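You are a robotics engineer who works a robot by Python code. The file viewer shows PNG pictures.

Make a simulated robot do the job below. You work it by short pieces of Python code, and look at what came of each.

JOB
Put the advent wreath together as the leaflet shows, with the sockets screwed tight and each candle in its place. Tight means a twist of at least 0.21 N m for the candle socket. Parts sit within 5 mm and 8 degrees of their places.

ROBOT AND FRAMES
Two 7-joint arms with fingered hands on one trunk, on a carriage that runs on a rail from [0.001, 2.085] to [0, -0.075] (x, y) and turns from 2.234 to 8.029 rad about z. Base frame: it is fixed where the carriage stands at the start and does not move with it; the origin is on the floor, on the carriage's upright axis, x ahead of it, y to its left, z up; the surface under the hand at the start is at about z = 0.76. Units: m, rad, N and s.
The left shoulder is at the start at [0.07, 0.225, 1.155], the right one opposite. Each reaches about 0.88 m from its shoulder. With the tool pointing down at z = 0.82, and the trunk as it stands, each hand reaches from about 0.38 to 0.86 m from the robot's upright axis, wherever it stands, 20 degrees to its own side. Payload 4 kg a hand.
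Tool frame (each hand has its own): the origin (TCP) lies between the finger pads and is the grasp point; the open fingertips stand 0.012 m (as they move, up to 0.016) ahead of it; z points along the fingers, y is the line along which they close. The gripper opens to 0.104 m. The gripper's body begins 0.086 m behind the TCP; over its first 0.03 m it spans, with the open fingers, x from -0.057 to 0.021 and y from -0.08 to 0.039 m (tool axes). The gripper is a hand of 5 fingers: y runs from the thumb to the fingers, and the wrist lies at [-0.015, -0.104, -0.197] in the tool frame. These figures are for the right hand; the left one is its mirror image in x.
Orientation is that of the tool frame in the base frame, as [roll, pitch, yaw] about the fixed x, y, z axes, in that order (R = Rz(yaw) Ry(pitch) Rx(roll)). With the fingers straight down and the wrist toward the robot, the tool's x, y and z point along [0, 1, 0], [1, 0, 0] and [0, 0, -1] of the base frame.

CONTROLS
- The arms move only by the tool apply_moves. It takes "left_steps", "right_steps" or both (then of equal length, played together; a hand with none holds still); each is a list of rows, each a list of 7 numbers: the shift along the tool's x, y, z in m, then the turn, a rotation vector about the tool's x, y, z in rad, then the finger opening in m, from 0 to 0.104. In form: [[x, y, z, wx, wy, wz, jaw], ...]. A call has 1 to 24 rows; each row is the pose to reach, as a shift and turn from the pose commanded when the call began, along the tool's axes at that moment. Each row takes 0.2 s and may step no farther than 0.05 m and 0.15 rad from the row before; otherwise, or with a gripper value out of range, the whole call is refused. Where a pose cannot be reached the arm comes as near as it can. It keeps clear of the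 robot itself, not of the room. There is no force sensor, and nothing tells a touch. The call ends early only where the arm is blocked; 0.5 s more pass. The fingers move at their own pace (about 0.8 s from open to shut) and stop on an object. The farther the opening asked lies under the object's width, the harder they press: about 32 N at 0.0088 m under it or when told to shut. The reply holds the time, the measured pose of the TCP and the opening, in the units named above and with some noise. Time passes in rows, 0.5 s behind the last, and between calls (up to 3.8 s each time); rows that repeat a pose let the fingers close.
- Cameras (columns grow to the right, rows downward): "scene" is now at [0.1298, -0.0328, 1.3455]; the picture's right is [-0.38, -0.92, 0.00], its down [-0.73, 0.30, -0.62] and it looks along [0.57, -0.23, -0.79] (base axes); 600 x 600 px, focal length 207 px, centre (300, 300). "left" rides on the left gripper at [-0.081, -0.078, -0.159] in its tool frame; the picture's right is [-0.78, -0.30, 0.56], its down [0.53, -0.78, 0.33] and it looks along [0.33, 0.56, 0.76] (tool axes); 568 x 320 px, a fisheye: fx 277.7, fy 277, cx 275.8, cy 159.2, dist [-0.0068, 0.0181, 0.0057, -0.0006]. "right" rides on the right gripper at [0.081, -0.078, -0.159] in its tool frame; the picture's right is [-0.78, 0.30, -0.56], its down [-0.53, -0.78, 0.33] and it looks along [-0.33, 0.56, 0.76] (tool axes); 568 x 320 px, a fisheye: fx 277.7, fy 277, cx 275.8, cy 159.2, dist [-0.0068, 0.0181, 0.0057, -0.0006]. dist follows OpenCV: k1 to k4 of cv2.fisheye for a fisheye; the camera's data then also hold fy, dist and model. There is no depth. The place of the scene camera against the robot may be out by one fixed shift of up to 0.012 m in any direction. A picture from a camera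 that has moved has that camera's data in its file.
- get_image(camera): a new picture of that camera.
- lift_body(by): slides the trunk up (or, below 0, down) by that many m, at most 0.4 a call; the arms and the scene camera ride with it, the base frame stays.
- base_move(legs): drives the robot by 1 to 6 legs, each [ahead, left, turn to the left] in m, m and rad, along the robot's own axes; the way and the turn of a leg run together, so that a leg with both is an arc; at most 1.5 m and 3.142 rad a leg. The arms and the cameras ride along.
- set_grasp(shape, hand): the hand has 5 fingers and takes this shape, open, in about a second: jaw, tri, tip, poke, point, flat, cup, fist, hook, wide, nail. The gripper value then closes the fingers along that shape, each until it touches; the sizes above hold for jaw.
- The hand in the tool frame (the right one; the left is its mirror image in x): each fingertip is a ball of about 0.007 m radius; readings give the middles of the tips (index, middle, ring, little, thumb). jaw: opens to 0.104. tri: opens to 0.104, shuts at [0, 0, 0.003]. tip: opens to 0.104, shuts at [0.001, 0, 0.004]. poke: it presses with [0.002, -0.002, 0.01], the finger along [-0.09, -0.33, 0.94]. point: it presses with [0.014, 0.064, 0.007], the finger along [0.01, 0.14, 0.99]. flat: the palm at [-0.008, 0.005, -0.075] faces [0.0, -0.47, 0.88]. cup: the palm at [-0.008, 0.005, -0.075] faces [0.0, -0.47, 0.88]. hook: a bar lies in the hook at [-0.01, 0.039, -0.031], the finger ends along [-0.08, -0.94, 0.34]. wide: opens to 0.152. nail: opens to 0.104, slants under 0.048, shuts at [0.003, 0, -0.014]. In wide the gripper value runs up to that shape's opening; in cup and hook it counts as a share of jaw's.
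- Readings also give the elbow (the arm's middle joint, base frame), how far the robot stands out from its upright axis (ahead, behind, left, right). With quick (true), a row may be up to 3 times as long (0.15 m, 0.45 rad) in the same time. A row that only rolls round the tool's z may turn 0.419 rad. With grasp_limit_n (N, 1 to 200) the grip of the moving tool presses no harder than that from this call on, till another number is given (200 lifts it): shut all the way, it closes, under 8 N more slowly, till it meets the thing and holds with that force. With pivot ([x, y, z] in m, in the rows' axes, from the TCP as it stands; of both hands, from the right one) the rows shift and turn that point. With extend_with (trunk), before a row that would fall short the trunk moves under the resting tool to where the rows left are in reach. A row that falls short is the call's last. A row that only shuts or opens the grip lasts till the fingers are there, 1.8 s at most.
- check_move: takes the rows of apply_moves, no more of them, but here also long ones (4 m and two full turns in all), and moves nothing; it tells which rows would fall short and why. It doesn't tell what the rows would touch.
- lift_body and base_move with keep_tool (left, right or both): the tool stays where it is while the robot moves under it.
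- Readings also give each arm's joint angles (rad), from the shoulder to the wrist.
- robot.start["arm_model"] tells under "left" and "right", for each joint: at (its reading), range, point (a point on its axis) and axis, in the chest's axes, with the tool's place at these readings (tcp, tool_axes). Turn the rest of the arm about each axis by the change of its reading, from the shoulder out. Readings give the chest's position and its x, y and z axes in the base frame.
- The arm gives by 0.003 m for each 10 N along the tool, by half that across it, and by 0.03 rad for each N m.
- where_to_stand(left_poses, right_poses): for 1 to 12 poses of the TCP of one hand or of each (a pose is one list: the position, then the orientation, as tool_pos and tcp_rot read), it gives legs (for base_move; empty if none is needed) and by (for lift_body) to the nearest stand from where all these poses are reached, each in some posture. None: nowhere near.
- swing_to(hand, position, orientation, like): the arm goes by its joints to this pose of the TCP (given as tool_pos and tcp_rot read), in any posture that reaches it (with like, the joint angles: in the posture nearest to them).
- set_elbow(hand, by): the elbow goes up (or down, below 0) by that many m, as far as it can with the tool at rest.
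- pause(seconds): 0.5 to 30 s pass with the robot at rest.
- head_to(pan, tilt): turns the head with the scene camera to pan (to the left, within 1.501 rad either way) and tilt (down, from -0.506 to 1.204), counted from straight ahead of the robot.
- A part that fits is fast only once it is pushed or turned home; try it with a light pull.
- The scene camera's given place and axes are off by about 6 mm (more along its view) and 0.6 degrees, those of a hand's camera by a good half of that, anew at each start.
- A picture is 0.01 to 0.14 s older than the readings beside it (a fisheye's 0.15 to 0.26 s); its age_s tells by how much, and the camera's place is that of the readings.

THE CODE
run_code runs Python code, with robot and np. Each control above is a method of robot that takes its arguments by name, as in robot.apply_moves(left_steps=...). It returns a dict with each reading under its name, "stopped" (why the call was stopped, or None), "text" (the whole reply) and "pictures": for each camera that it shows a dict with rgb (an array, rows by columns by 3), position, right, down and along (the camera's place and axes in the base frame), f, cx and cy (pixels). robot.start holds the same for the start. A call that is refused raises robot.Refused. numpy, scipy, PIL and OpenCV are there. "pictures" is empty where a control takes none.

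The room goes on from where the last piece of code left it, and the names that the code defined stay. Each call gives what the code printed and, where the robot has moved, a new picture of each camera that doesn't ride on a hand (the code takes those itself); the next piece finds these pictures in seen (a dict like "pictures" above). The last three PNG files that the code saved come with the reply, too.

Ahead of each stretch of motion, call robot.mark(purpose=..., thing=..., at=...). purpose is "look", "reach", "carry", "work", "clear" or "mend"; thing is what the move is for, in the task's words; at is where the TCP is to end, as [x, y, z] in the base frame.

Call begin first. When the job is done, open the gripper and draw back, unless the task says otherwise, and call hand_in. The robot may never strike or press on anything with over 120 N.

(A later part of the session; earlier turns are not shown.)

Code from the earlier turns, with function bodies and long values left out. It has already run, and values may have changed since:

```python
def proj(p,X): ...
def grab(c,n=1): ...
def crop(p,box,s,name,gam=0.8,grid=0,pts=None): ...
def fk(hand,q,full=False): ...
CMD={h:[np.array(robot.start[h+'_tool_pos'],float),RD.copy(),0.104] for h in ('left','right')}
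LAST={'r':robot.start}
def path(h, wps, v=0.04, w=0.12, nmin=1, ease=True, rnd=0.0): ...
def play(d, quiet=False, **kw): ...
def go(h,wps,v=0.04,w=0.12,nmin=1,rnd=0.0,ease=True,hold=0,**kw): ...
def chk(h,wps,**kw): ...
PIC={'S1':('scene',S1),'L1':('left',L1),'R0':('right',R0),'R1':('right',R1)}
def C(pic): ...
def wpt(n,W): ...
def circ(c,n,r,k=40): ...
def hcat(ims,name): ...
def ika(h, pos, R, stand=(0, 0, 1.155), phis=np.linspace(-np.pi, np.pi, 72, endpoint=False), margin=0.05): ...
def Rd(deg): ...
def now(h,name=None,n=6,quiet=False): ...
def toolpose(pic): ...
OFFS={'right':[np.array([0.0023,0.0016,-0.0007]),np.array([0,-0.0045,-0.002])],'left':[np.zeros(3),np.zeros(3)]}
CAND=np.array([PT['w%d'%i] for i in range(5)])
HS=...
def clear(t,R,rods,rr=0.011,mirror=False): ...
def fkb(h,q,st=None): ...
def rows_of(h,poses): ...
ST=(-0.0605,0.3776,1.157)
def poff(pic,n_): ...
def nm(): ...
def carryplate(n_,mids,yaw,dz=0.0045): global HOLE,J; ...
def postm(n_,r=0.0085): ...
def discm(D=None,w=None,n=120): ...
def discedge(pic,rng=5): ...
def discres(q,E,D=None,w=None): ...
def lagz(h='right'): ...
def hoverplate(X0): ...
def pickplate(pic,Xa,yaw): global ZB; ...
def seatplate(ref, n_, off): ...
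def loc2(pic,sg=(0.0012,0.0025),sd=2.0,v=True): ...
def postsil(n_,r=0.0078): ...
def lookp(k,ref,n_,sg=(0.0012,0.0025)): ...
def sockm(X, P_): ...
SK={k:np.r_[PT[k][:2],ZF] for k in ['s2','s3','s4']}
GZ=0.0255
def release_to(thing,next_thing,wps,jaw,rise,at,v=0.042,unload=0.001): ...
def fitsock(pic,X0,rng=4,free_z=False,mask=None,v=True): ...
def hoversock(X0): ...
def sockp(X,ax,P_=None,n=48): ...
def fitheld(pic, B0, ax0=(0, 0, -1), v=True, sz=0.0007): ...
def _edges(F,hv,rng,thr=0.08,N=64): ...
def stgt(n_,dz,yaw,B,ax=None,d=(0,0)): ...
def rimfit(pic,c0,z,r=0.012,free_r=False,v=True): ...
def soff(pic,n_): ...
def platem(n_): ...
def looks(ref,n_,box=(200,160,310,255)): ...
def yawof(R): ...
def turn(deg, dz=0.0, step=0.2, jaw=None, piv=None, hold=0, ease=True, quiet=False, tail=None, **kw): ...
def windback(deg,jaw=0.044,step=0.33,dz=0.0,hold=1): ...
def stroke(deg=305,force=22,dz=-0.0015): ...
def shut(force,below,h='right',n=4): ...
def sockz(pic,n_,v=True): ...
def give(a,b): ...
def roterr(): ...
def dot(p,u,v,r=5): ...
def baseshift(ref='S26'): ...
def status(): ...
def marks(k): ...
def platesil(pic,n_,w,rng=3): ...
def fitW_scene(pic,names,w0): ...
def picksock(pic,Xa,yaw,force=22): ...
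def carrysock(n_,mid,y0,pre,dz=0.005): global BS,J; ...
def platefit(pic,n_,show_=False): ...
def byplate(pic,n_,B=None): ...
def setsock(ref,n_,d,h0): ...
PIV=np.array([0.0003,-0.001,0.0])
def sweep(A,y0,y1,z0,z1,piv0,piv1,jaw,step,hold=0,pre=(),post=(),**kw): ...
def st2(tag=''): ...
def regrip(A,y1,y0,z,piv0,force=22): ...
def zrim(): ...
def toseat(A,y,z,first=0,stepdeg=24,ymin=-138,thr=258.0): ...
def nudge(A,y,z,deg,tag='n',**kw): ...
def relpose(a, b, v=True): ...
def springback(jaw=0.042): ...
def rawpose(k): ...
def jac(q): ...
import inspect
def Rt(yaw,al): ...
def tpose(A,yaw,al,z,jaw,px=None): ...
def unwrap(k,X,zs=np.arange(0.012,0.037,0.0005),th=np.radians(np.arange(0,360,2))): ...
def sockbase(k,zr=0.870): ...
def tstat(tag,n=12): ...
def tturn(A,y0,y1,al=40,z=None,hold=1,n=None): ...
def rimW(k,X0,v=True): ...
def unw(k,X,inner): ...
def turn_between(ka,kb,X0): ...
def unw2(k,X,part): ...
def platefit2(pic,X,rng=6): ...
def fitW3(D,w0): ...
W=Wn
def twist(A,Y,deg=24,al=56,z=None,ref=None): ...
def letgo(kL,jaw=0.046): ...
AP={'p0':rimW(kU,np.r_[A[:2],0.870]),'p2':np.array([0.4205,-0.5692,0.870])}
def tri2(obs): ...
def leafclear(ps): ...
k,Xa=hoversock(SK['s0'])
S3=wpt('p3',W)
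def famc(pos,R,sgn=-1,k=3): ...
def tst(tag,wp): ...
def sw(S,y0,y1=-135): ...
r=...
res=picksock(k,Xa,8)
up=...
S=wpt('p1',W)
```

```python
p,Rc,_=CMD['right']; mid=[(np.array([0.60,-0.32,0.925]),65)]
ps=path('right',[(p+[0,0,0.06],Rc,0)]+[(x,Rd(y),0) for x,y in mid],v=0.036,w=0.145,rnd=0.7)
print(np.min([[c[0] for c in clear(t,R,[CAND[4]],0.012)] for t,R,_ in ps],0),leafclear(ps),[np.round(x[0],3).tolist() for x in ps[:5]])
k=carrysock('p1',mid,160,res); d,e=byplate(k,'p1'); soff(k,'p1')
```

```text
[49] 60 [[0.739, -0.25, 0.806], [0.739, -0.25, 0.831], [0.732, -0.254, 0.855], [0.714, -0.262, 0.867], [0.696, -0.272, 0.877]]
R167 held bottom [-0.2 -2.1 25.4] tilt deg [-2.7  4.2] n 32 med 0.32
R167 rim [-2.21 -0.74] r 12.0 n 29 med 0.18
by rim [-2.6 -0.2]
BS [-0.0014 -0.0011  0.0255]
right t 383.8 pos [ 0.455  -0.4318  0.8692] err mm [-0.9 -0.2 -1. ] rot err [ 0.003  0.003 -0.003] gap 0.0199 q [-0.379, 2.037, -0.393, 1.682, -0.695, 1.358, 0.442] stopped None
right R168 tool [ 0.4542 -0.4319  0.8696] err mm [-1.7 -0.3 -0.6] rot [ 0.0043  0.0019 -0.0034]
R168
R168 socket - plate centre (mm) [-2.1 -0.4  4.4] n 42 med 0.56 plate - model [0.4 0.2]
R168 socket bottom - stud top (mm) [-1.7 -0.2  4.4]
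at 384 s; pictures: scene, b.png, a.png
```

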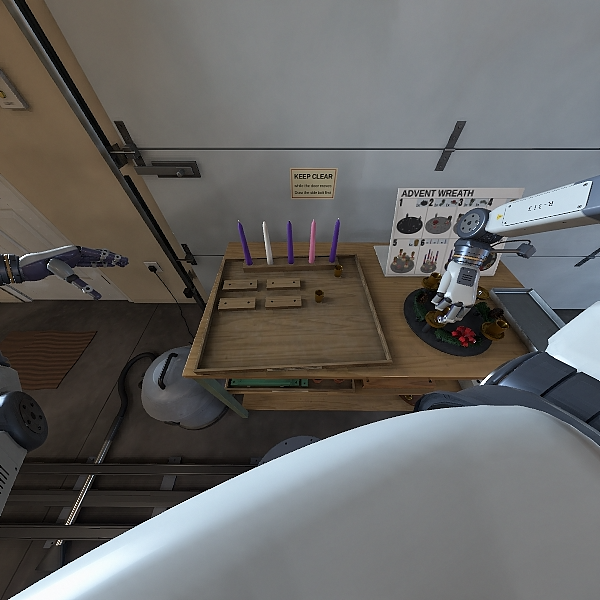

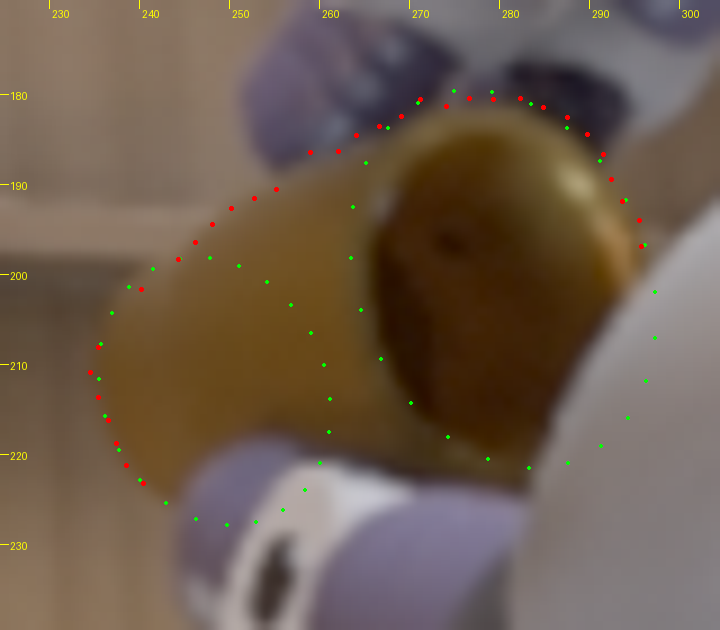

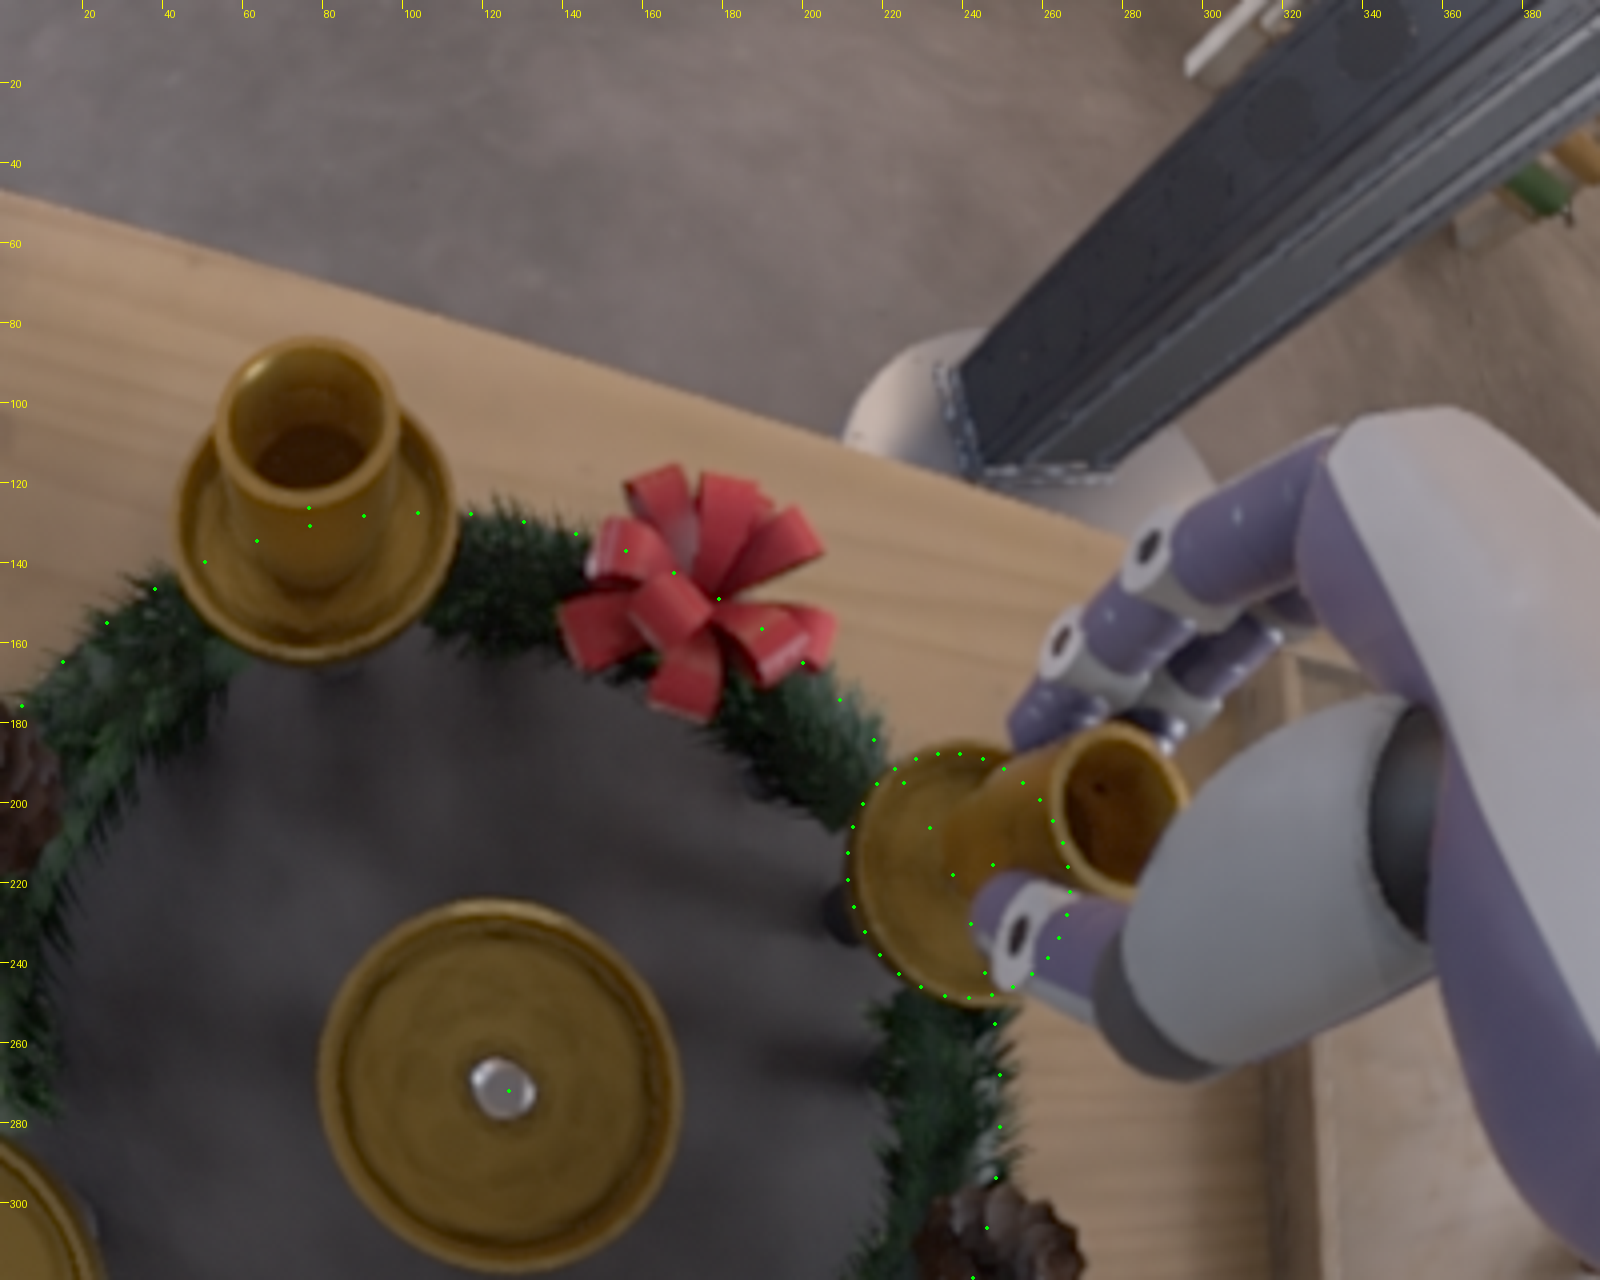

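```python
BS=np.array([-0.0008,-0.0015,0.0255]); k2=setsock(k,'p1',(1.7,0.9),4.4)
```

```text
right t 384.8 pos [ 0.4588 -0.4321  0.8618] err mm [ 1.2 -1.4 -0.4] rot err [ 0.004  0.002 -0.006] gap 0.0197 q [-0.417, 2.019, -0.358, 1.667, -0.705, 1.353, 0.449] stopped None
lag 0.6
R169 rim [-2.05 -0.69] r 12.0 n 34 med 0.22
right t 385.3 pos [ 0.4584 -0.4323  0.8614] err mm [ 0.8 -1.6  3.4] rot err [ 0.006  0.001 -0.006] gap 0.0193 q [-0.422, 2.018, -0.354, 1.665, -0.709, 1.351, 0.449] stopped None
right R170 tool [ 0.4582 -0.4319  0.8607] err mm [ 0.6 -1.2  2.7] rot [ 0.0038  0.0002 -0.0055]
lag 4.4
R170 rim [-1.31 -1.34] r 12.0 n 34 med 0.28
R170 socket - plate centre (mm) [ 1.2 -0.9 -4.5] n 42 med 0.34 plate - model [1.3 0. ]
at 385 s; pictures: scene, a.png
```

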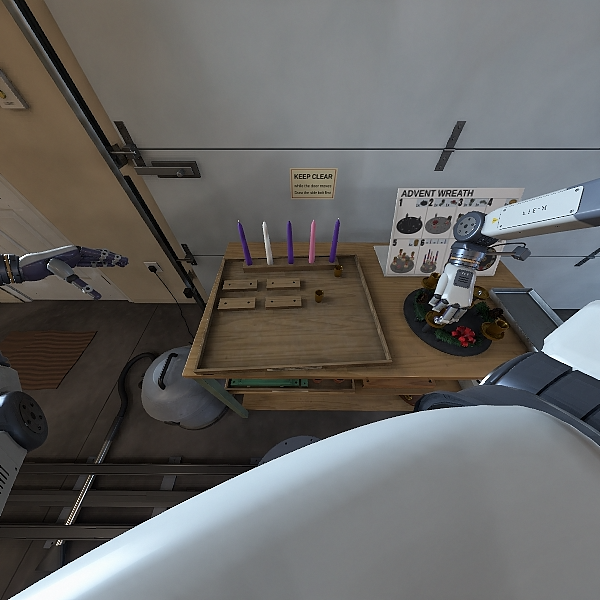

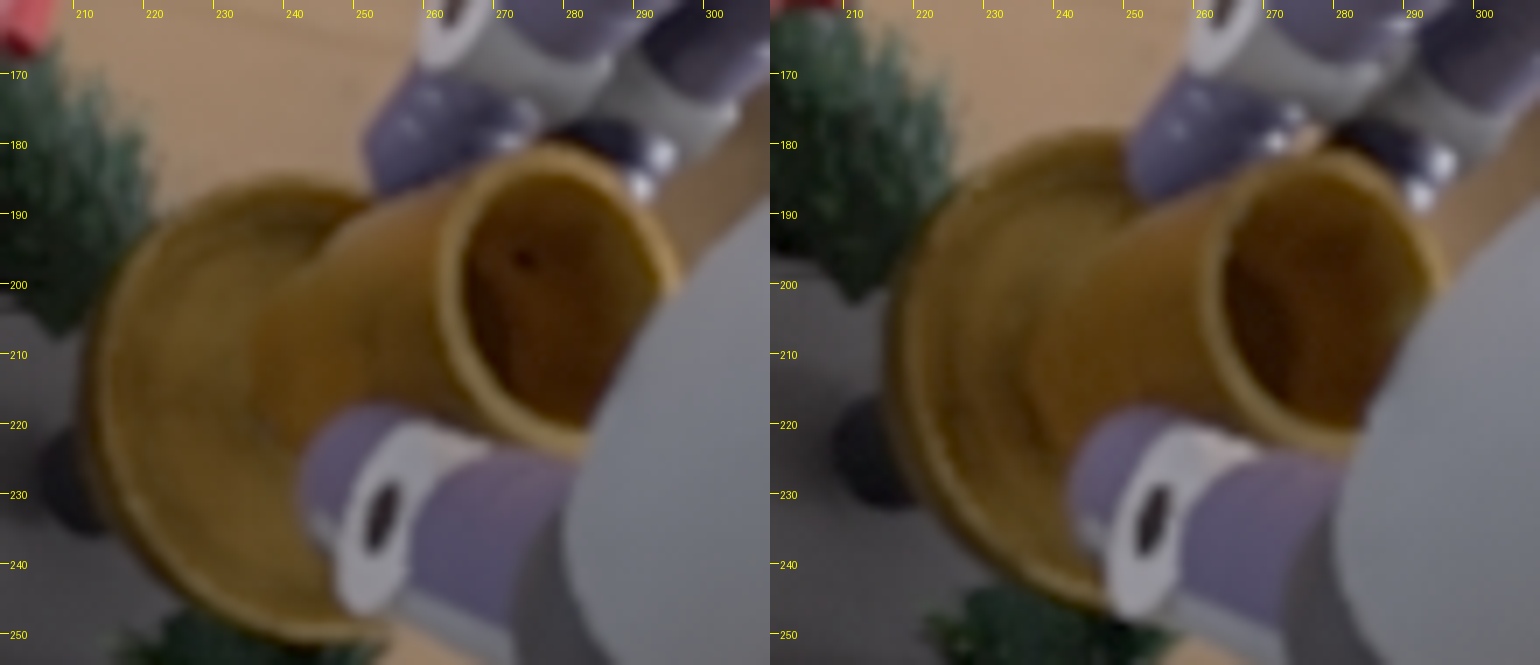

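```python
PIC['SW4']=('scene',grab('scene',12))
A=np.array([0.4592,-0.4308,0.858]); BS=np.array([-0.0013,-0.0013,0.0255]); Y0,Y1=160,-118
robot.mark(purpose='work',thing='candle socket',at=[0.459,-0.431,0.855])
sweep(A,Y0,Y1,0.8583,0.8586,BS,BS,0.0,0.23); k,m=st2('s1'); rimfit(k,BS,zrim()); ka=k
if not LAST['r']['stopped']:
    sweep(A,Y1,Y0,0.8585,0.8585,BS,PIV,0.042,0.34,pre=[(np.r_[CMD['right'][0][:2],0.859],CMD['right'][1],0.042)],hold=1)
    k=nm(); now('right',k,n=6); t,R=toolpose(k); c_,r_=rimfit(k,PIV,0.8745-t[2] if False else t[2]-0.8735); print(t+R@np.r_[c_,0]); byplate(k,'p1')
    hcat([crop(PIC[x][1],(200,160,310,255),7,None,gam=0.6,grid=10) for x in (ka,k)],'a.png'); baseshift('SW4')
```

```text
s1 R171 t 390.2 yaw -118 z 0.8609 err tool [ 1.9 -0.8 -2.3] rot [-3.6  7.  -2.7] thumb u 254.2 idx u 263.2 tips x [9.1, -7.7, -0.1] gap 0.0186 None
R171 rim [-1.03 -1.73] r 12.0 n 33 med 0.25
right R172 tool [ 0.4583 -0.43    0.8583] err mm [-0.1  0.2 -0.2] rot [-0.0005  0.0003  0.0018]
R172 rim [-0.19 -1.2 ] r 12.0 n 35 med 0.32
[ 0.4595 -0.4302  0.8583]
R172 socket - plate centre (mm) [ 1.9  0.5 -6.8] n 40 med 0.39 plate - model [0.6 1. ]
base shift px {'p1': [0.51, 2.94, 0.54], 'p2': [0.59, -0.05, 0.75], 'bow': [0.6, -0.1, 0.74], 'coneR': [0.73, -0.02, 0.76], 'coneL': [-1.03, 1.33, 0.41], 'edgeL': [0.19, 0.14, 0.84]} fixed [array([-0.04, -0.15,  0.89]), array([ 0.27, -0.08,  0.91])]
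at 395 s; pictures: scene, a.png
```

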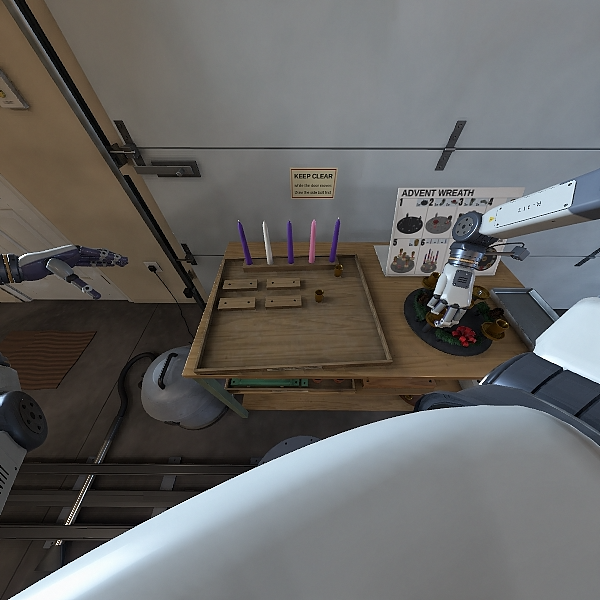

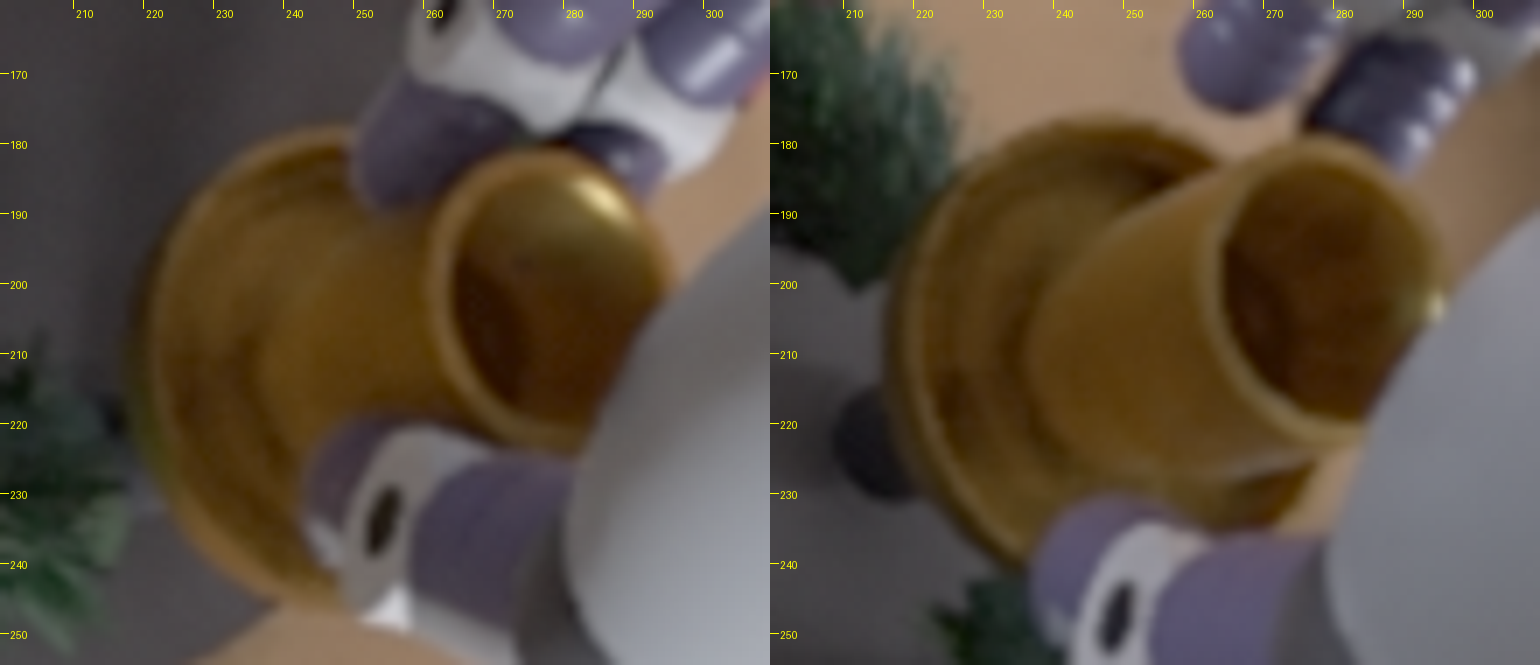

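```python
def regrip2(A,y1,y0,z):
    p,Rc,_=CMD['right']
    sweep(A,y1,y0,z,z,PIV,PIV,0.042,0.34,pre=[(np.r_[p[:2],z],Rc,0.042)],hold=1)
    k=nm(); now('right',k,n=4,quiet=True); return k
def closeturn(A,y0,y1,z,force=22):
    p,Rc,_=CMD['right']; z1=z-(y0-y1)/360*0.0015
    sweep(A,y0,y1,z,z1,PIV,PIV,0.0,0.23,pre=[(p,Rc,0.0)]*3,grasp_limit_n=force); k,m=st2('turn'); return z1,k,m
def height(k,n_):
    # rim height from the parallax between rim and plate centre
    X,n,m=platefit(k,n_); q=C(k); t,R=toolpose(k); zr=X[2]+0.044; c,_=rimfit(k,(R.T@(np.r_[X[:2],zr]-t)),t[2]-zr,v=False); P_=t+R@np.r_[c,t[2]-zr]
    d=P_-q['position']; s=(X[:2]-q['position'][:2])@d[:2]/(d[:2]@d[:2]); h=q['position'][2]+s*d[2]; print(k,'rim height',round(h,4),'axis',P_[:2].round(4)); return h
height('R172','p1'); z=0.8585
for i in range(2):
    z,k,m=closeturn(A,Y0,Y1,z)
    if LAST['r']['stopped'] or m[4]>258: break
    k=regrip2(A,Y1,Y0,z); height(k,'p1')
hcat([crop(PIC[x][1],(200,160,310,255),7,None,gam=0.6,grid=10) for x in ('R172',k)],'a.png'); baseshift('SW4'); print(z)
```

```text
R172 rim height 0.872 axis [ 0.4586 -0.429 ]
turn R173 t 401.8 yaw -118 z 0.8565 err tool [ 0.5 -0.6  0.8] rot [-3.6  2.  -3.7] thumb u 254.2 idx u 263.5 tips x [10.0, -8.9, -0.2] gap 0.0195 None
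R174 rim height 0.8714 axis [ 0.458  -0.4291]
turn R175 t 413.8 yaw -118 z 0.8556 err tool [0.  0.4 0.6] rot [-1.6 -2.   0.3] thumb u 253.6 idx u 264.8 tips x [8.5, -7.7, 0.2] gap 0.0184 None
R176 rim height 0.8703 axis [ 0.4586 -0.4316]
base shift px {'p1': [-0.15, 2.91, 0.64], 'p2': [0.81, -0.19, 0.73], 'bow': [0.8, -0.32, 0.71], 'coneR': [0.98, -0.15, 0.73], 'coneL': [-1.06, 1.11, 0.38], 'edgeL': [0.23, 0.05, 0.82]} fixed [array([-0.09, -0.31,  0.8 ]), array([ 0.49, -0.16,  0.84])]
0.8561833333333333
at 419 s; pictures: scene, a.png
```

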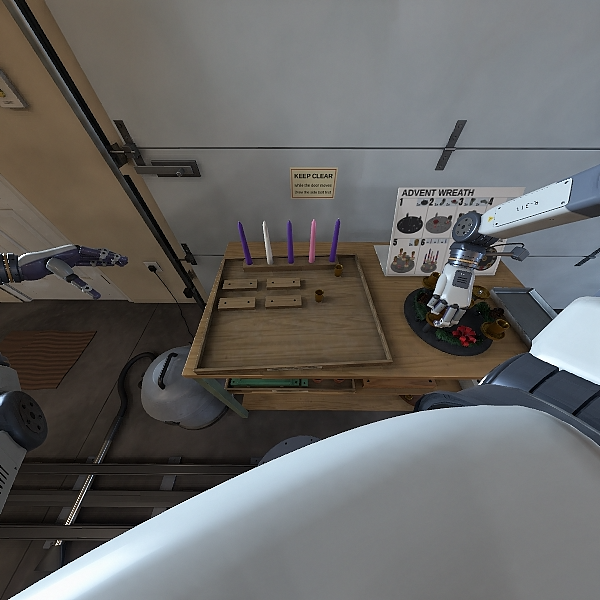

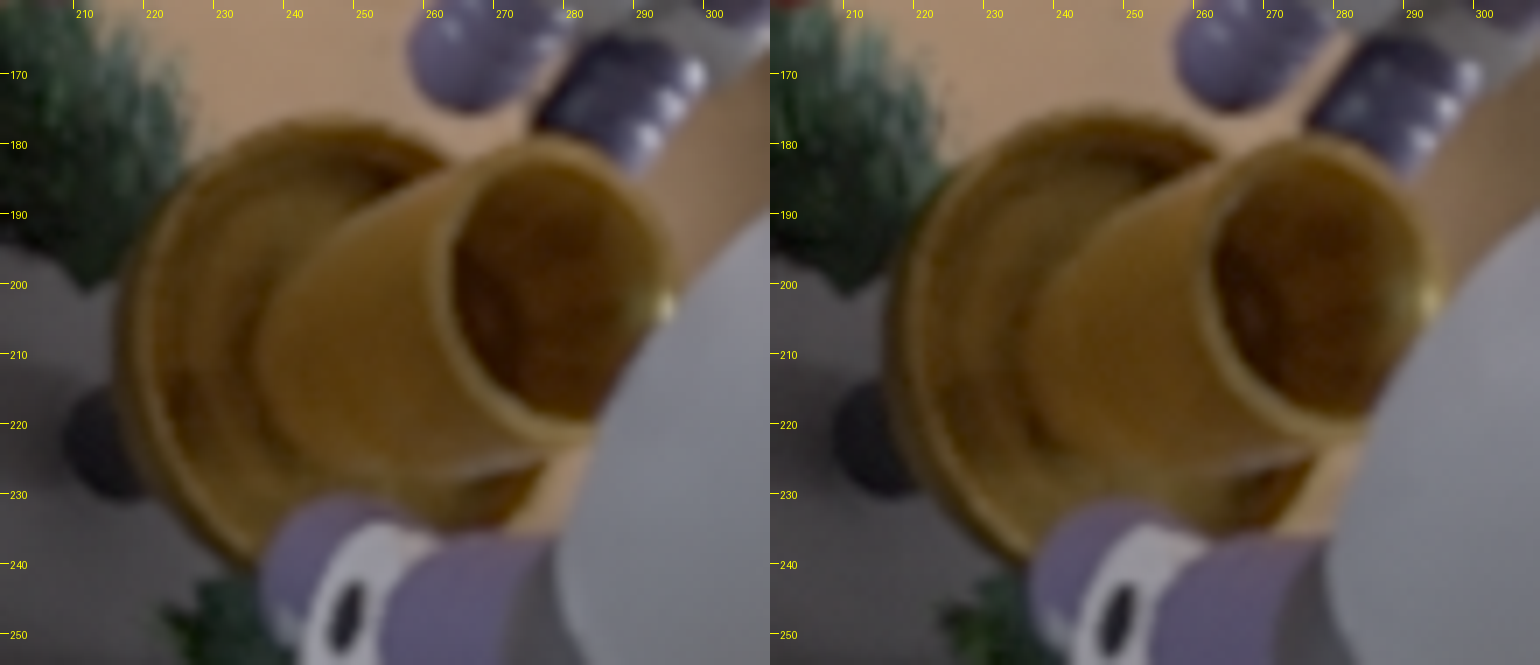

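```python
z,k,m=closeturn(A,Y0,-70,z); y=-70
if m[4]<258: y,z,ok,k=toseat(A,y,z,0,24,-119)
print(y,z); print(LAST['r']['right_joint angles'],LAST['r']["right joints allow a turn about the tool's z of"])
def clear2(t,R,obs):
    X=t+HS[:,:3]@R.T; o=[]
    for c,rr in obs:
        d=np.sqrt(np.maximum(np.linalg.norm(X[:,:2]-c[:2],axis=1)-rr,0)**2+np.maximum(X[:,2]-c[2],0)**2)-HS[:,3]; o.append((round(d.min()*1000),int(d.argmin())))
    return o
obs=[(np.r_[wpt('pc',W)[:2],0.8574],0.0256),(np.r_[wpt('pc',W)[:2],0.861],0.004),(AP['p2'],0.0144)]
for al in (56,52):
    for Y in (5,-5,-15,-25,-35,-45): t,R,_=tpose(A,Y,al,0.859,0); print(al,Y,clear2(t,R,obs))
```

```text
turn R177 t 424.0 yaw -70 z 0.8553 err tool [ 1.5 -0.4 -0.1] rot [-0.6  8.   2.1] thumb u 254.0 idx u 264.8 tips x [7.8, -9.5, -0.3] gap 0.0186 None
q R178 t 424.9 yaw -94 z 0.8553 err tool [ 2.6 -1.  -0.1] rot [-2.6  6.  -0.8] thumb u 254.2 idx u 264.9 tips x [7.8, -9.5, -0.3] gap 0.0187 None
q R179 t 425.6 yaw -118 z 0.8557 err tool [ 2.5 -0.7 -0.6] rot [-1.6  4.   1.3] thumb u 254.6 idx u 264.3 tips x [7.8, -9.5, -1.5] gap 0.0181 None
-118 0.855025
[1.225, 1.59, -1.562, 2.072, 1.279, -1.904, 2.944] [0.0, -6.283]
56 5 [(-2, 9), (6, 9), (5, 5)]
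56 -5 [(5, 9), (18, 8), (1, 10)]
56 -15 [(12, 13), (30, 13), (5, 10)]
56 -25 [(11, 13), (29, 13), (15, 9)]
56 -35 [(13, 13), (31, 13), (18, 9)]
56 -45 [(18, 13), (37, 13), (28, 9)]
52 5 [(1, 15), (9, 9), (13, 5)]
52 -5 [(9, 9), (22, 8), (9, 10)]
52 -15 [(14, 13), (32, 13), (12, 10)]
52 -25 [(12, 13), (30, 13), (17, 9)]
52 -35 [(14, 13), (32, 13), (19, 9)]
52 -45 [(19, 13), (38, 13), (29, 9)]
at 426 s; pictures: scene
```

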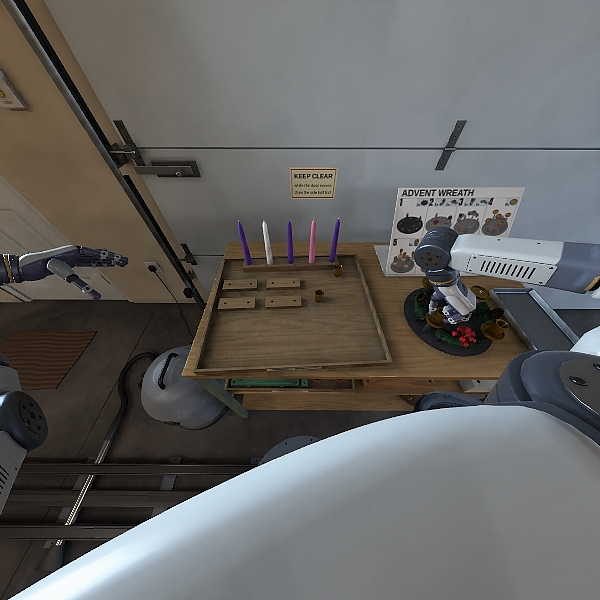

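```python
k=regrip2(A,-118,80,z); height(k,'p1')
z,k,m=closeturn(A,80,50,z); y=50
if m[4]<258: y,z,ok,k=toseat(A,y,z,0,25,-119)
print(y,z)
```

```text
R180 rim height 0.8717 axis [ 0.4582 -0.4303]
turn R181 t 432.2 yaw 50 z 0.8545 err tool [ 1.4 -0.8  0.4] rot [ 6.6  3.  -1.5] thumb u 258.7 idx u 264.4 tips x [9.5, -8.6, -3.8] gap 0.0185 None
50 0.8549
at 432 s; pictures: scene
```

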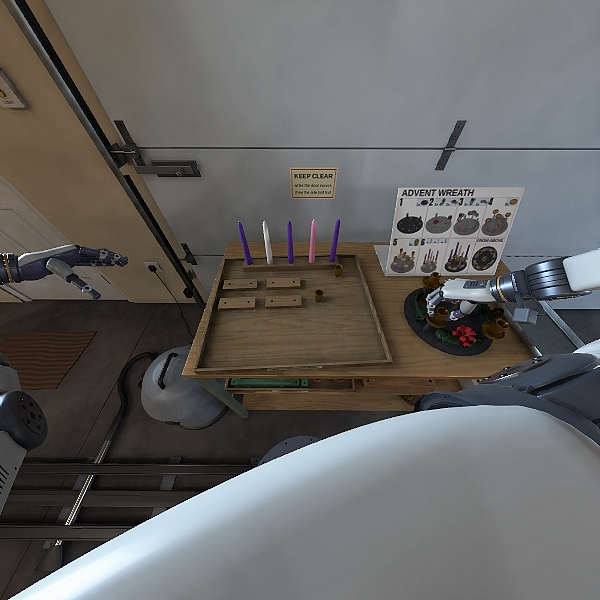

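```python
y,k,m=nudge(A,50,z,30); height(k,'p1')
wp=[tpose(A,y+(-4-y)*f,53*f,z+(0.859-z)*f,0.044) for f in (0.25,0.5,0.75,1)]
r=chk('right',wp+[tpose(A,-34,53,0.859,0.044)],v=0.04,w=0.14)
print(np.min([[c[0] for c in clear2(t,R,obs)] for t,R,_ in path('right',wp,v=0.04,w=0.14)],0))
Q,E=ika('right',*tpose(A,-32,53,0.859,0)[:2],ST); print(Q[::max(len(Q)//6,1)].round(2))
```

```text
n R182 t 433.1 yaw 20 z 0.8544 err tool [ 1.7 -1.1  0.5] rot [ 0.6  8.  -2.1] thumb u 259.5 idx u 262.7 tips x [9.6, -8.6, -4.4] gap 0.017 None
R182 rim height 0.8719 axis [ 0.4572 -0.4287]
every row is in reach
right fingertips at the last pose, as now bent (base frame): [[0.476, -0.435, 0.864], [0.471, -0.446, 0.849], [0.418, -0.488, 0.878], [0.41, -0.496, 0.871], [0.443, -0.426, 0.854]]
[ 7 20  7]
[[ 1.78  0.74  2.25  2.11 -0.93 -1.83 -1.75]
 [-0.87  0.31  1.02  2.11  1.46 -0.75  0.45]
 [ 2.6   1.06  1.97  2.11  1.89  1.28  1.11]
 [-0.8   2.14 -1.05  2.11 -1.18 -1.42 -1.98]
 [ 1.23  2.21 -2.17  2.11 -1.65 -0.36 -2.18]
 [-0.07  2.02 -1.45  2.11  1.8   1.05  1.04]
 [ 1.66  2.44 -2.25  2.11 -0.63  0.07  2.89]]
at 433 s; pictures: scene
```

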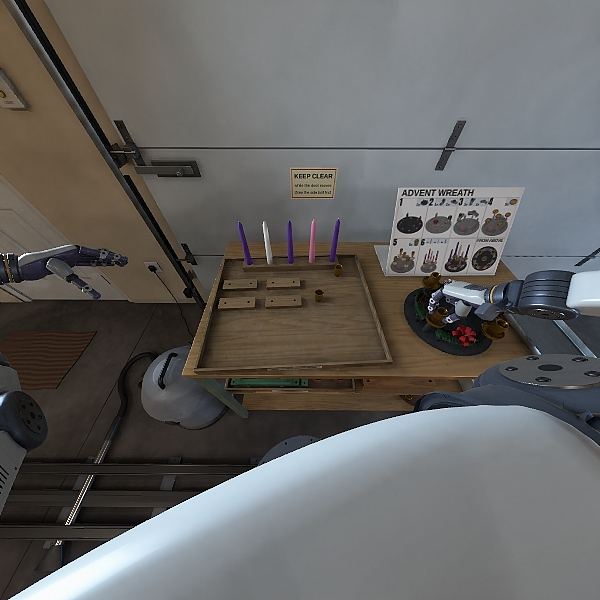

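```python
ps=[(np.r_[A[:2],z]-Rd(y-24*f)@PIV,Rd(y-24*f),0.0) for f in (0.5,1,1)]
play({'right':ps},quiet=True); y-=24; kL,m=st2('n')
p,Rc,_=CMD['right']; play({'right':[(p,Rc,0.042)]},quiet=True); kU=tstat('open'); x=relpose(kL,kU); print('spring-back base',(Rc@x[3:]*1000).round(1))
wp=[tpose(A,-5,53*f,z+(0.859-z)*f,0.042) for f in (0.25,0.5,0.75,1)]
go('right',wp,v=0.04,w=0.145,hold=1,quiet=True); k=tstat('flat'); Xr=rimW(k,np.r_[A[:2],0.870]); t,R=toolpose(k); rel=((Xr-t)-(np.r_[A[:2],0.870]-wp[-1][0])); print('rel',rel*1000)
crop(PIC[k][1],(130,60,400,300),4,'a.png',gam=0.6,grid=20,pts=proj(C(k),circ(Xr,[0,0,1],0.012,24))); print(LAST['r']['right_joint angles'],LAST['r']['chest position'])
```

```text
n R183 t 434.1 yaw -4 z 0.8546 err tool [ 2.6 -2.3  0.3] rot [  2.6   5.  -19. ] thumb u 260.1 idx u 262.8 tips x [10.1, -8.2, -4.4] gap 0.0181 None
open R184 t 435.6 e [-0.  -0.9  0.3] rv(base) [-2.6  3.9  3. ] idx [ 8.6 28.8  4. ] mid [-7.  28.4  3.4] th [ -1.1 -28.7   3.2] gap 0.0427 None
R183 -> R184 n 115 tool shift mm [-3.71  0.92 -0.18] rot mrad [-0.  -6.9 19.9] sd [0.1 0.1 0.1 0.3 0.4 0.1]
spring-back base [ -6.9   0.5 -19.9]
flat R185 t 437.9 e [-0.7 -0.6 -0.3] rv(base) [ 0.4 -2.4  1.1] idx [ 8.6 28.8  4. ] mid [-7.  28.4  3.4] th [ -1.1 -28.7   3.2] gap 0.0427 None
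R185 rim [ 0.4589 -0.429   0.87  ] 50 0.26
rel [0.3317 2.3904 0.3383]
[0.506, 1.986, -1.71, 1.81, 0.895, 0.822, 1.541] [0.0005, -0.0605, 1.1538]
at 438 s; pictures: scene, a.png
```

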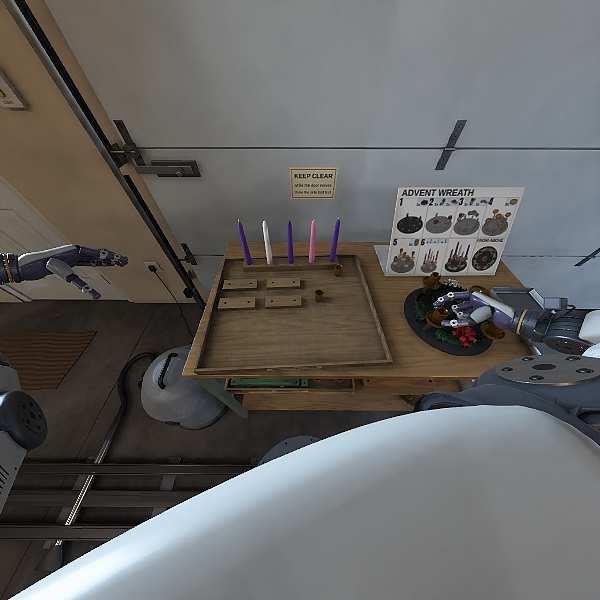

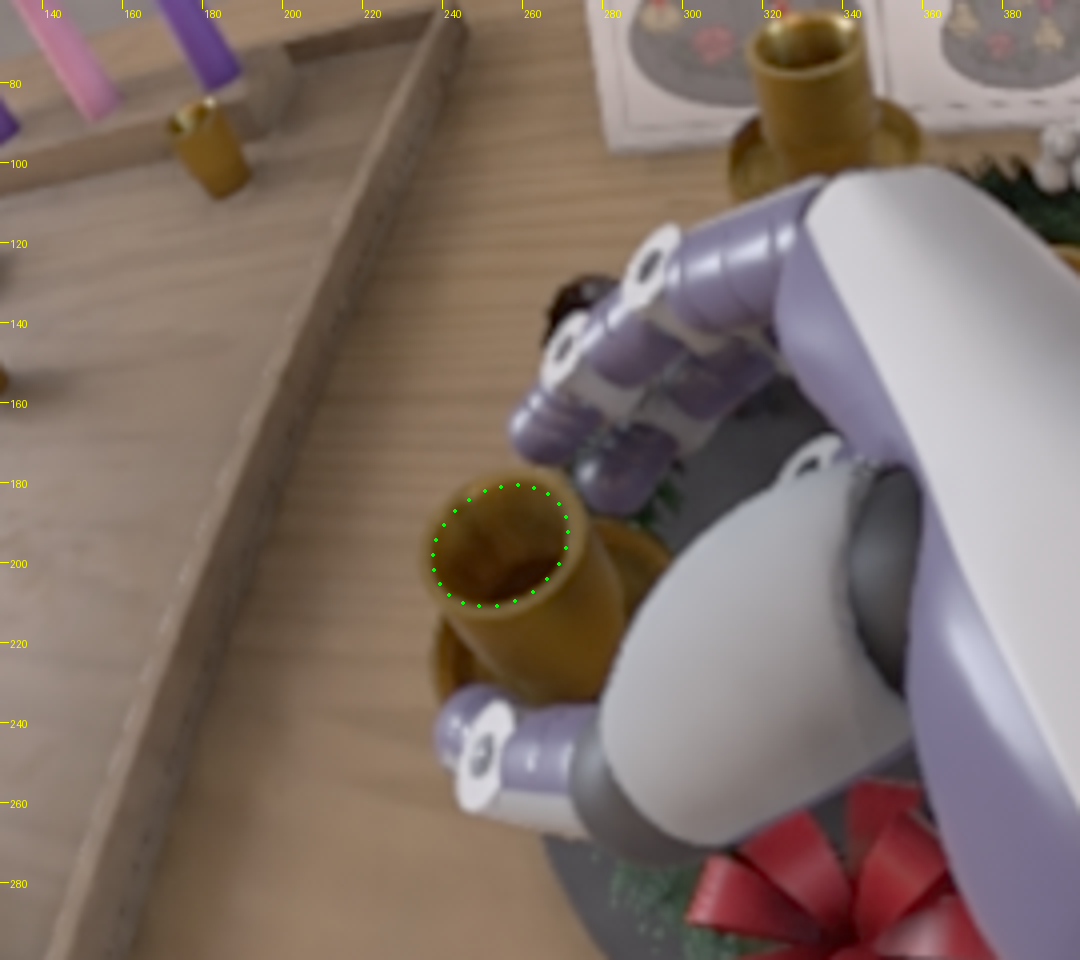

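```python
A=A+[0.0002,0.0018,0]; ZT=0.859
kL=twist(A,-5,24,al=53); print(LAST['r']['chest position'])
if not LAST['r']['stopped']: kU=letgo(kL); AP['p1']=rimW(kU,np.r_[A[:2],0.870])
```

```text
shut R186 t 439.1 e [ 0.3 -0.2  0.3] rv(base) [-1.9 -2.3  0.3] idx [ 9.  18.3  3.3] mid [-9.7 18.   4.1] th [ -0.9 -22.2   2.9] gap 0.0252 None
turned R187 t 440.4 e [-1.3 -0.9 -1.8] rv(base) [-2.7  7.   8.8] idx [ 9.  18.3  3.3] mid [-11.9  16.6   4.8] th [ -1.5 -18.2   2. ] gap 0.0191 None
thumb px 4.8 idx px -0.1
base shift px {'p1': [-4.95, -3.1, 0.5], 'p2': [-3.97, 5.81, 0.28], 'bow': [0.02, -0.02, 0.69], 'coneR': None, 'coneL': [-0.02, 0.01, 0.67], 'edgeL': [-0.05, -0.14, 0.95]} fixed [array([-0.17, -0.03,  0.96]), array([-0.12, -0.02,  0.96])]
[0.0007, -0.061, 1.1534]
open R188 t 441.9 e [ 0.3 -1.  -0.9] rv(base) [-2.2  1.9  0.7] idx [ 8.3 30.   3.8] mid [-8.7 30.4  3.8] th [ -0.1 -31.5   3. ] gap 0.0464 None
R187 -> R188 n 213 tool shift mm [ 0.5   1.29 -1.43] rot mrad [-10.4   4.9   0.8] sd [0.  0.  0.  0.1 0.1 0.1]
spring-back base [ 1.6 -7.3 -8.7] shift [ 0.7 -1.4  1.3] -> N m 0.29
R188 rim [ 0.46   -0.4295  0.87  ] 57 0.24
at 442 s; pictures: scene, a.png
```

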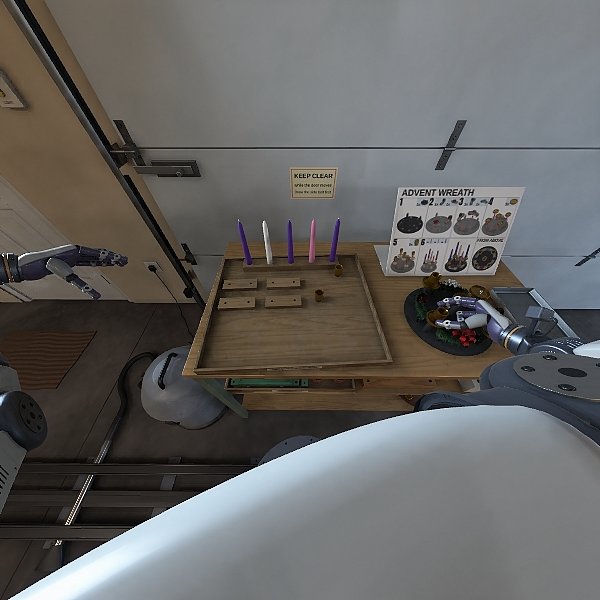

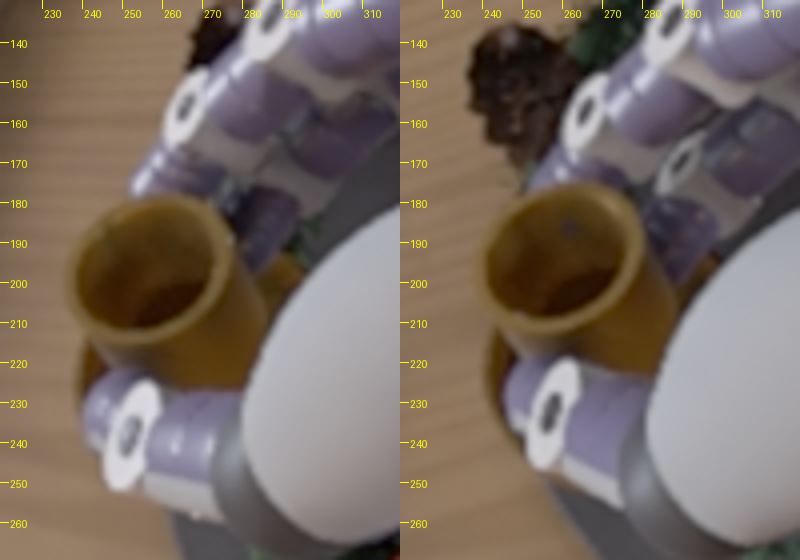

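```python
def twist(A,Y,deg=24,al=56,z=None,pre=()):
    z=ZT if z is None else z
    PIC['SWt']=('scene',grab('scene',12)); tg=tpose(A,Y,al,z,0.0)
    robot.mark(purpose='work',thing='candle socket',at=list(map(float,tg[0])))
    play({'right':list(pre)+[tg]*4},grasp_limit_n=32,quiet=True); k0=tstat('shut'); m0=marks(k0)
    tturn(A,Y,Y-deg,al=al,z=z,n=int(np.ceil(deg/8.4))); k1=tstat('turned'); m1=marks(k1); print('thumb px',(m1[4]-m0[4]).round(1),'idx px',(m1[2]-m0[2]).round(1))
    hcat([crop(PIC[x][1],(220,130,320,270),4,None,gam=0.6,grid=10) for x in (k0,k1)],'a.png'); baseshift('SWt'); return k1
A=np.array([0.4596,-0.4293,0.858])
kL=twist(A,-6,25,al=53,pre=[tpose(A,yy,53,ZT,0.040) for yy in (-21,-13,-6)])
if not LAST['r']['stopped']: kU=letgo(kL); AP['p1']=rimW(kU,np.r_[A[:2],0.870])
```

```text
shut R189 t 444.8 e [0.2 0.2 0.2] rv(base) [-2.1 -2.  -1.3] idx [ 7.9 16.8  3.1] mid [-9.5 17.1  3.3] th [  0.2 -19.9   3.4] gap 0.0208 None
turned R190 t 446.1 e [-0.2  1.  -0.2] rv(base) [ 3.2 10.2 13.1] idx [ 8.5 16.5  4.2] mid [-5.4 19.1  5.4] th [ -4.7 -17.9  -0.3] gap 0.019 None
thumb px 6.4 idx px 0.2
base shift px {'p1': [0.13, -2.96, 0.76], 'p2': [-1.14, -0.05, 0.82], 'bow': [0.03, -0.23, 0.63], 'coneR': [-0.93, -0.08, 0.96], 'coneL': [0.1, -0.23, 0.5], 'edgeL': [0.05, -0.07, 0.94]} fixed [array([-0.1 , -0.09,  0.94]), array([ 0.03, -0.07,  0.96])]
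open R191 t 447.6 e [-0.3 -1.6 -0.5] rv(base) [3.3 4.8 3.5] idx [ 7.4 30.1  4.2] mid [-7.8 30.   3.7] th [  0.4 -30.7   3.2] gap 0.046 None
R190 -> R191 n 217 tool shift mm [-1.93  1.69 -2.88] rot mrad [-12.4   1.7   3.9] sd [0.1 0.1 0.  0.1 0.1 0.1]
spring-back base [ -0.8  -4.5 -12.2] shift [-0.3 -3.8  0.2] -> N m 0.41
R191 rim [ 0.4596 -0.4297  0.87  ] 59 0.35
at 448 s; pictures: scene, a.png
```

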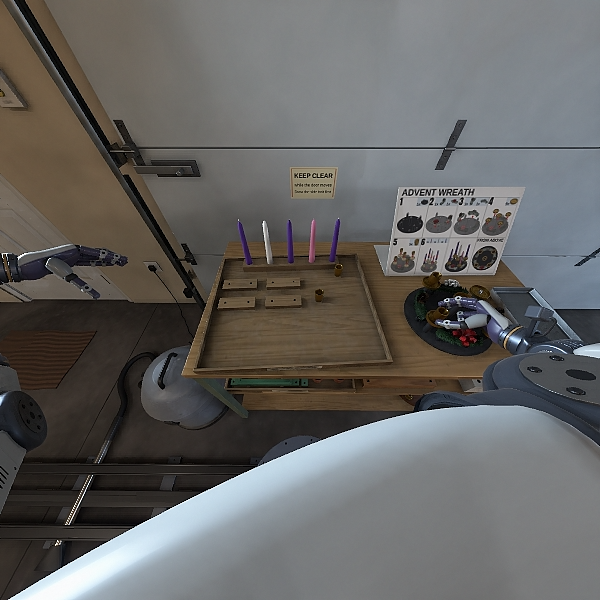

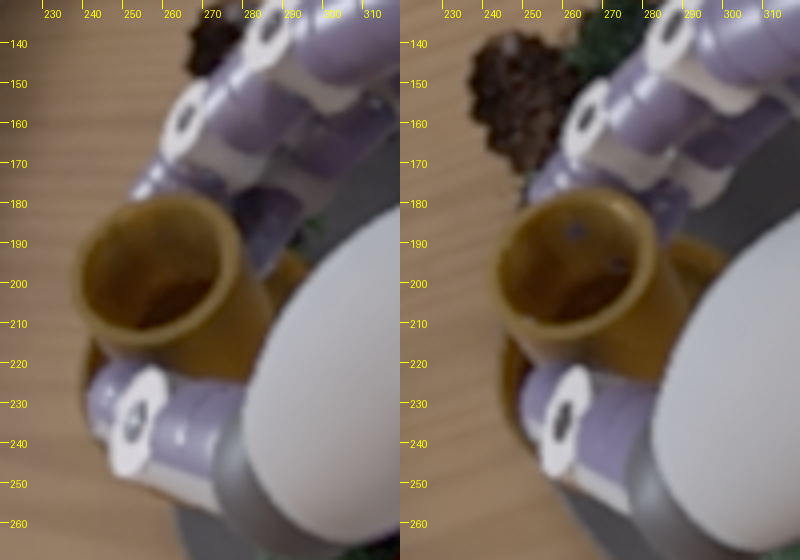

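```python
p,Rc,_=CMD['right']; g=SK['s2']+[0,0,GZ]; S=wpt('p3',W); print(LAST['r']['right_joint angles'])
for Y in (15,-15,40):
    w1=[(p+[0,0,0.042],Rc),([0.51,-0.29,0.90],Rt((Y-31)/2,22)),(g+[0,0,0.04],Rd(Y)),(g,Rd(Y)),(g+[0,0,0.06],Rd(Y))]
    for y0 in (100,90):
        tst(str((Y,y0)),w1+[([0.54,-0.36,0.93],Rd((Y+y0)/2)),(S+[0,0,0.075],Rd(y0-5)),(S+[0,0,0.035],Rd(y0))]+sw(S,y0,-130))
for yy in (100,90,80):
    Q,E=ika('right',S+[0,0,0.016],Rd(yy),ST,margin=0.0); Q=Q[Q[:,5]>0]; print(yy,Q[:,5].min().round(2),Q[:,3].mean().round(2))
print(clear(g,Rd(15),[CAND[3],CAND[4]],0.012))
```

```text
[0.846, 2.107, -1.99, 2.105, 1.573, 0.588, 1.002]
(15, 100) every row is in reach
(15, 90) every row is in reach
(-15, 100) every row is in reach
(-15, 90) every row is in reach
(40, 100) right hand would fall short: row 12, 13 (row 12: joint 2, 5 at its end (1 is at the shoulder); short by 0.001 m and 0.122 rad; another posture of the arm reaches the last
(40, 90) every row is in reach
100 1.71 0.49
90 1.57 0.62
80 1.43 0.74
[(103, 13), (120, 9)]
at 448 s; pictures: scene
```

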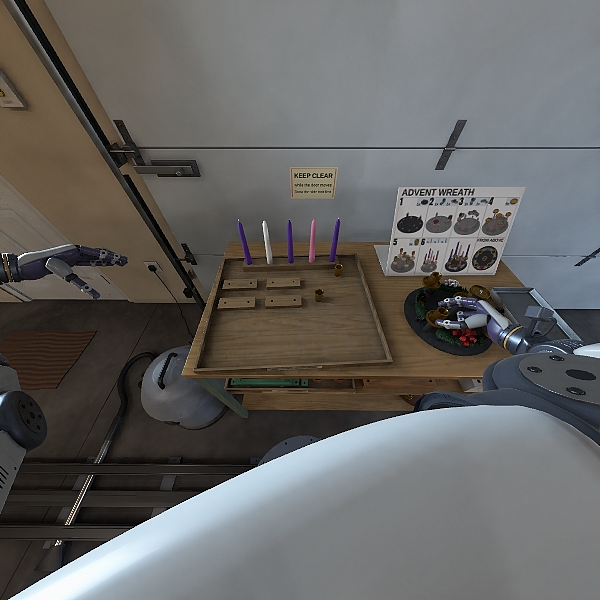

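```python
Y=0; OFFS['right'][0]=np.zeros(3); OFFS['right'][1]=np.zeros(3)
obs=[(AP['p1'],0.0144),(AP['p2'],0.0144),(AP['p0'],0.0144),(np.r_[wpt('pc',W)[:2],0.861],0.0256)]
wp=[(p+[0,0,0.045],Rc,0.046),(np.array([0.51,-0.29,0.905]),Rt(-15,22),0.046),(g+[-0.003,-0.008,0.056],Rd(Y),0.046),(g+[0,0,0.04],Rd(Y),0.046)]
ps=path('right',wp,v=0.04,w=0.145,rnd=0.7); cl=np.min([[c[0] for c in clear2(t,R,obs)] for t,R,_ in ps],0); print(cl)
r=chk('right',wp,v=0.04,w=0.14)
if cl.min()>4 and 'every row' in r['text']:
    robot.mark(purpose='reach',thing='candle socket',at=list(map(float,g)))
    play({'right':ps+[ps[-1]]}); k,Xa=hoversock(SK['s2']); print(Xa-SK['s2'])
```

```text
[ 9 22 88 20]
every row is in reach
right fingertips at the last pose, as now bent (base frame): [[0.609, -0.098, 0.83], [0.609, -0.114, 0.83], [0.573, -0.131, 0.89], [0.571, -0.142, 0.896], [0.548, -0.106, 0.831]]
right t 453.3 pos [ 0.5797 -0.107   0.8334] err mm [ 1.  -1.4 -0.7] rot err [-0.     0.002  0.002] gap 0.0463 q [0.757, 0.929, -0.995, 2.077, 0.49, -1.536, 1.333] stopped None
right R192 tool [ 0.5791 -0.107   0.8338] err mm [ 0.4 -1.3 -0.3] rot [-0.001   0.0026  0.0017]
R192 socket [ 0.5783 -0.1027  0.7686] n 48 med 0.34
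[-0.0004  0.003   0.    ]
at 453 s; pictures: scene, a.png
```

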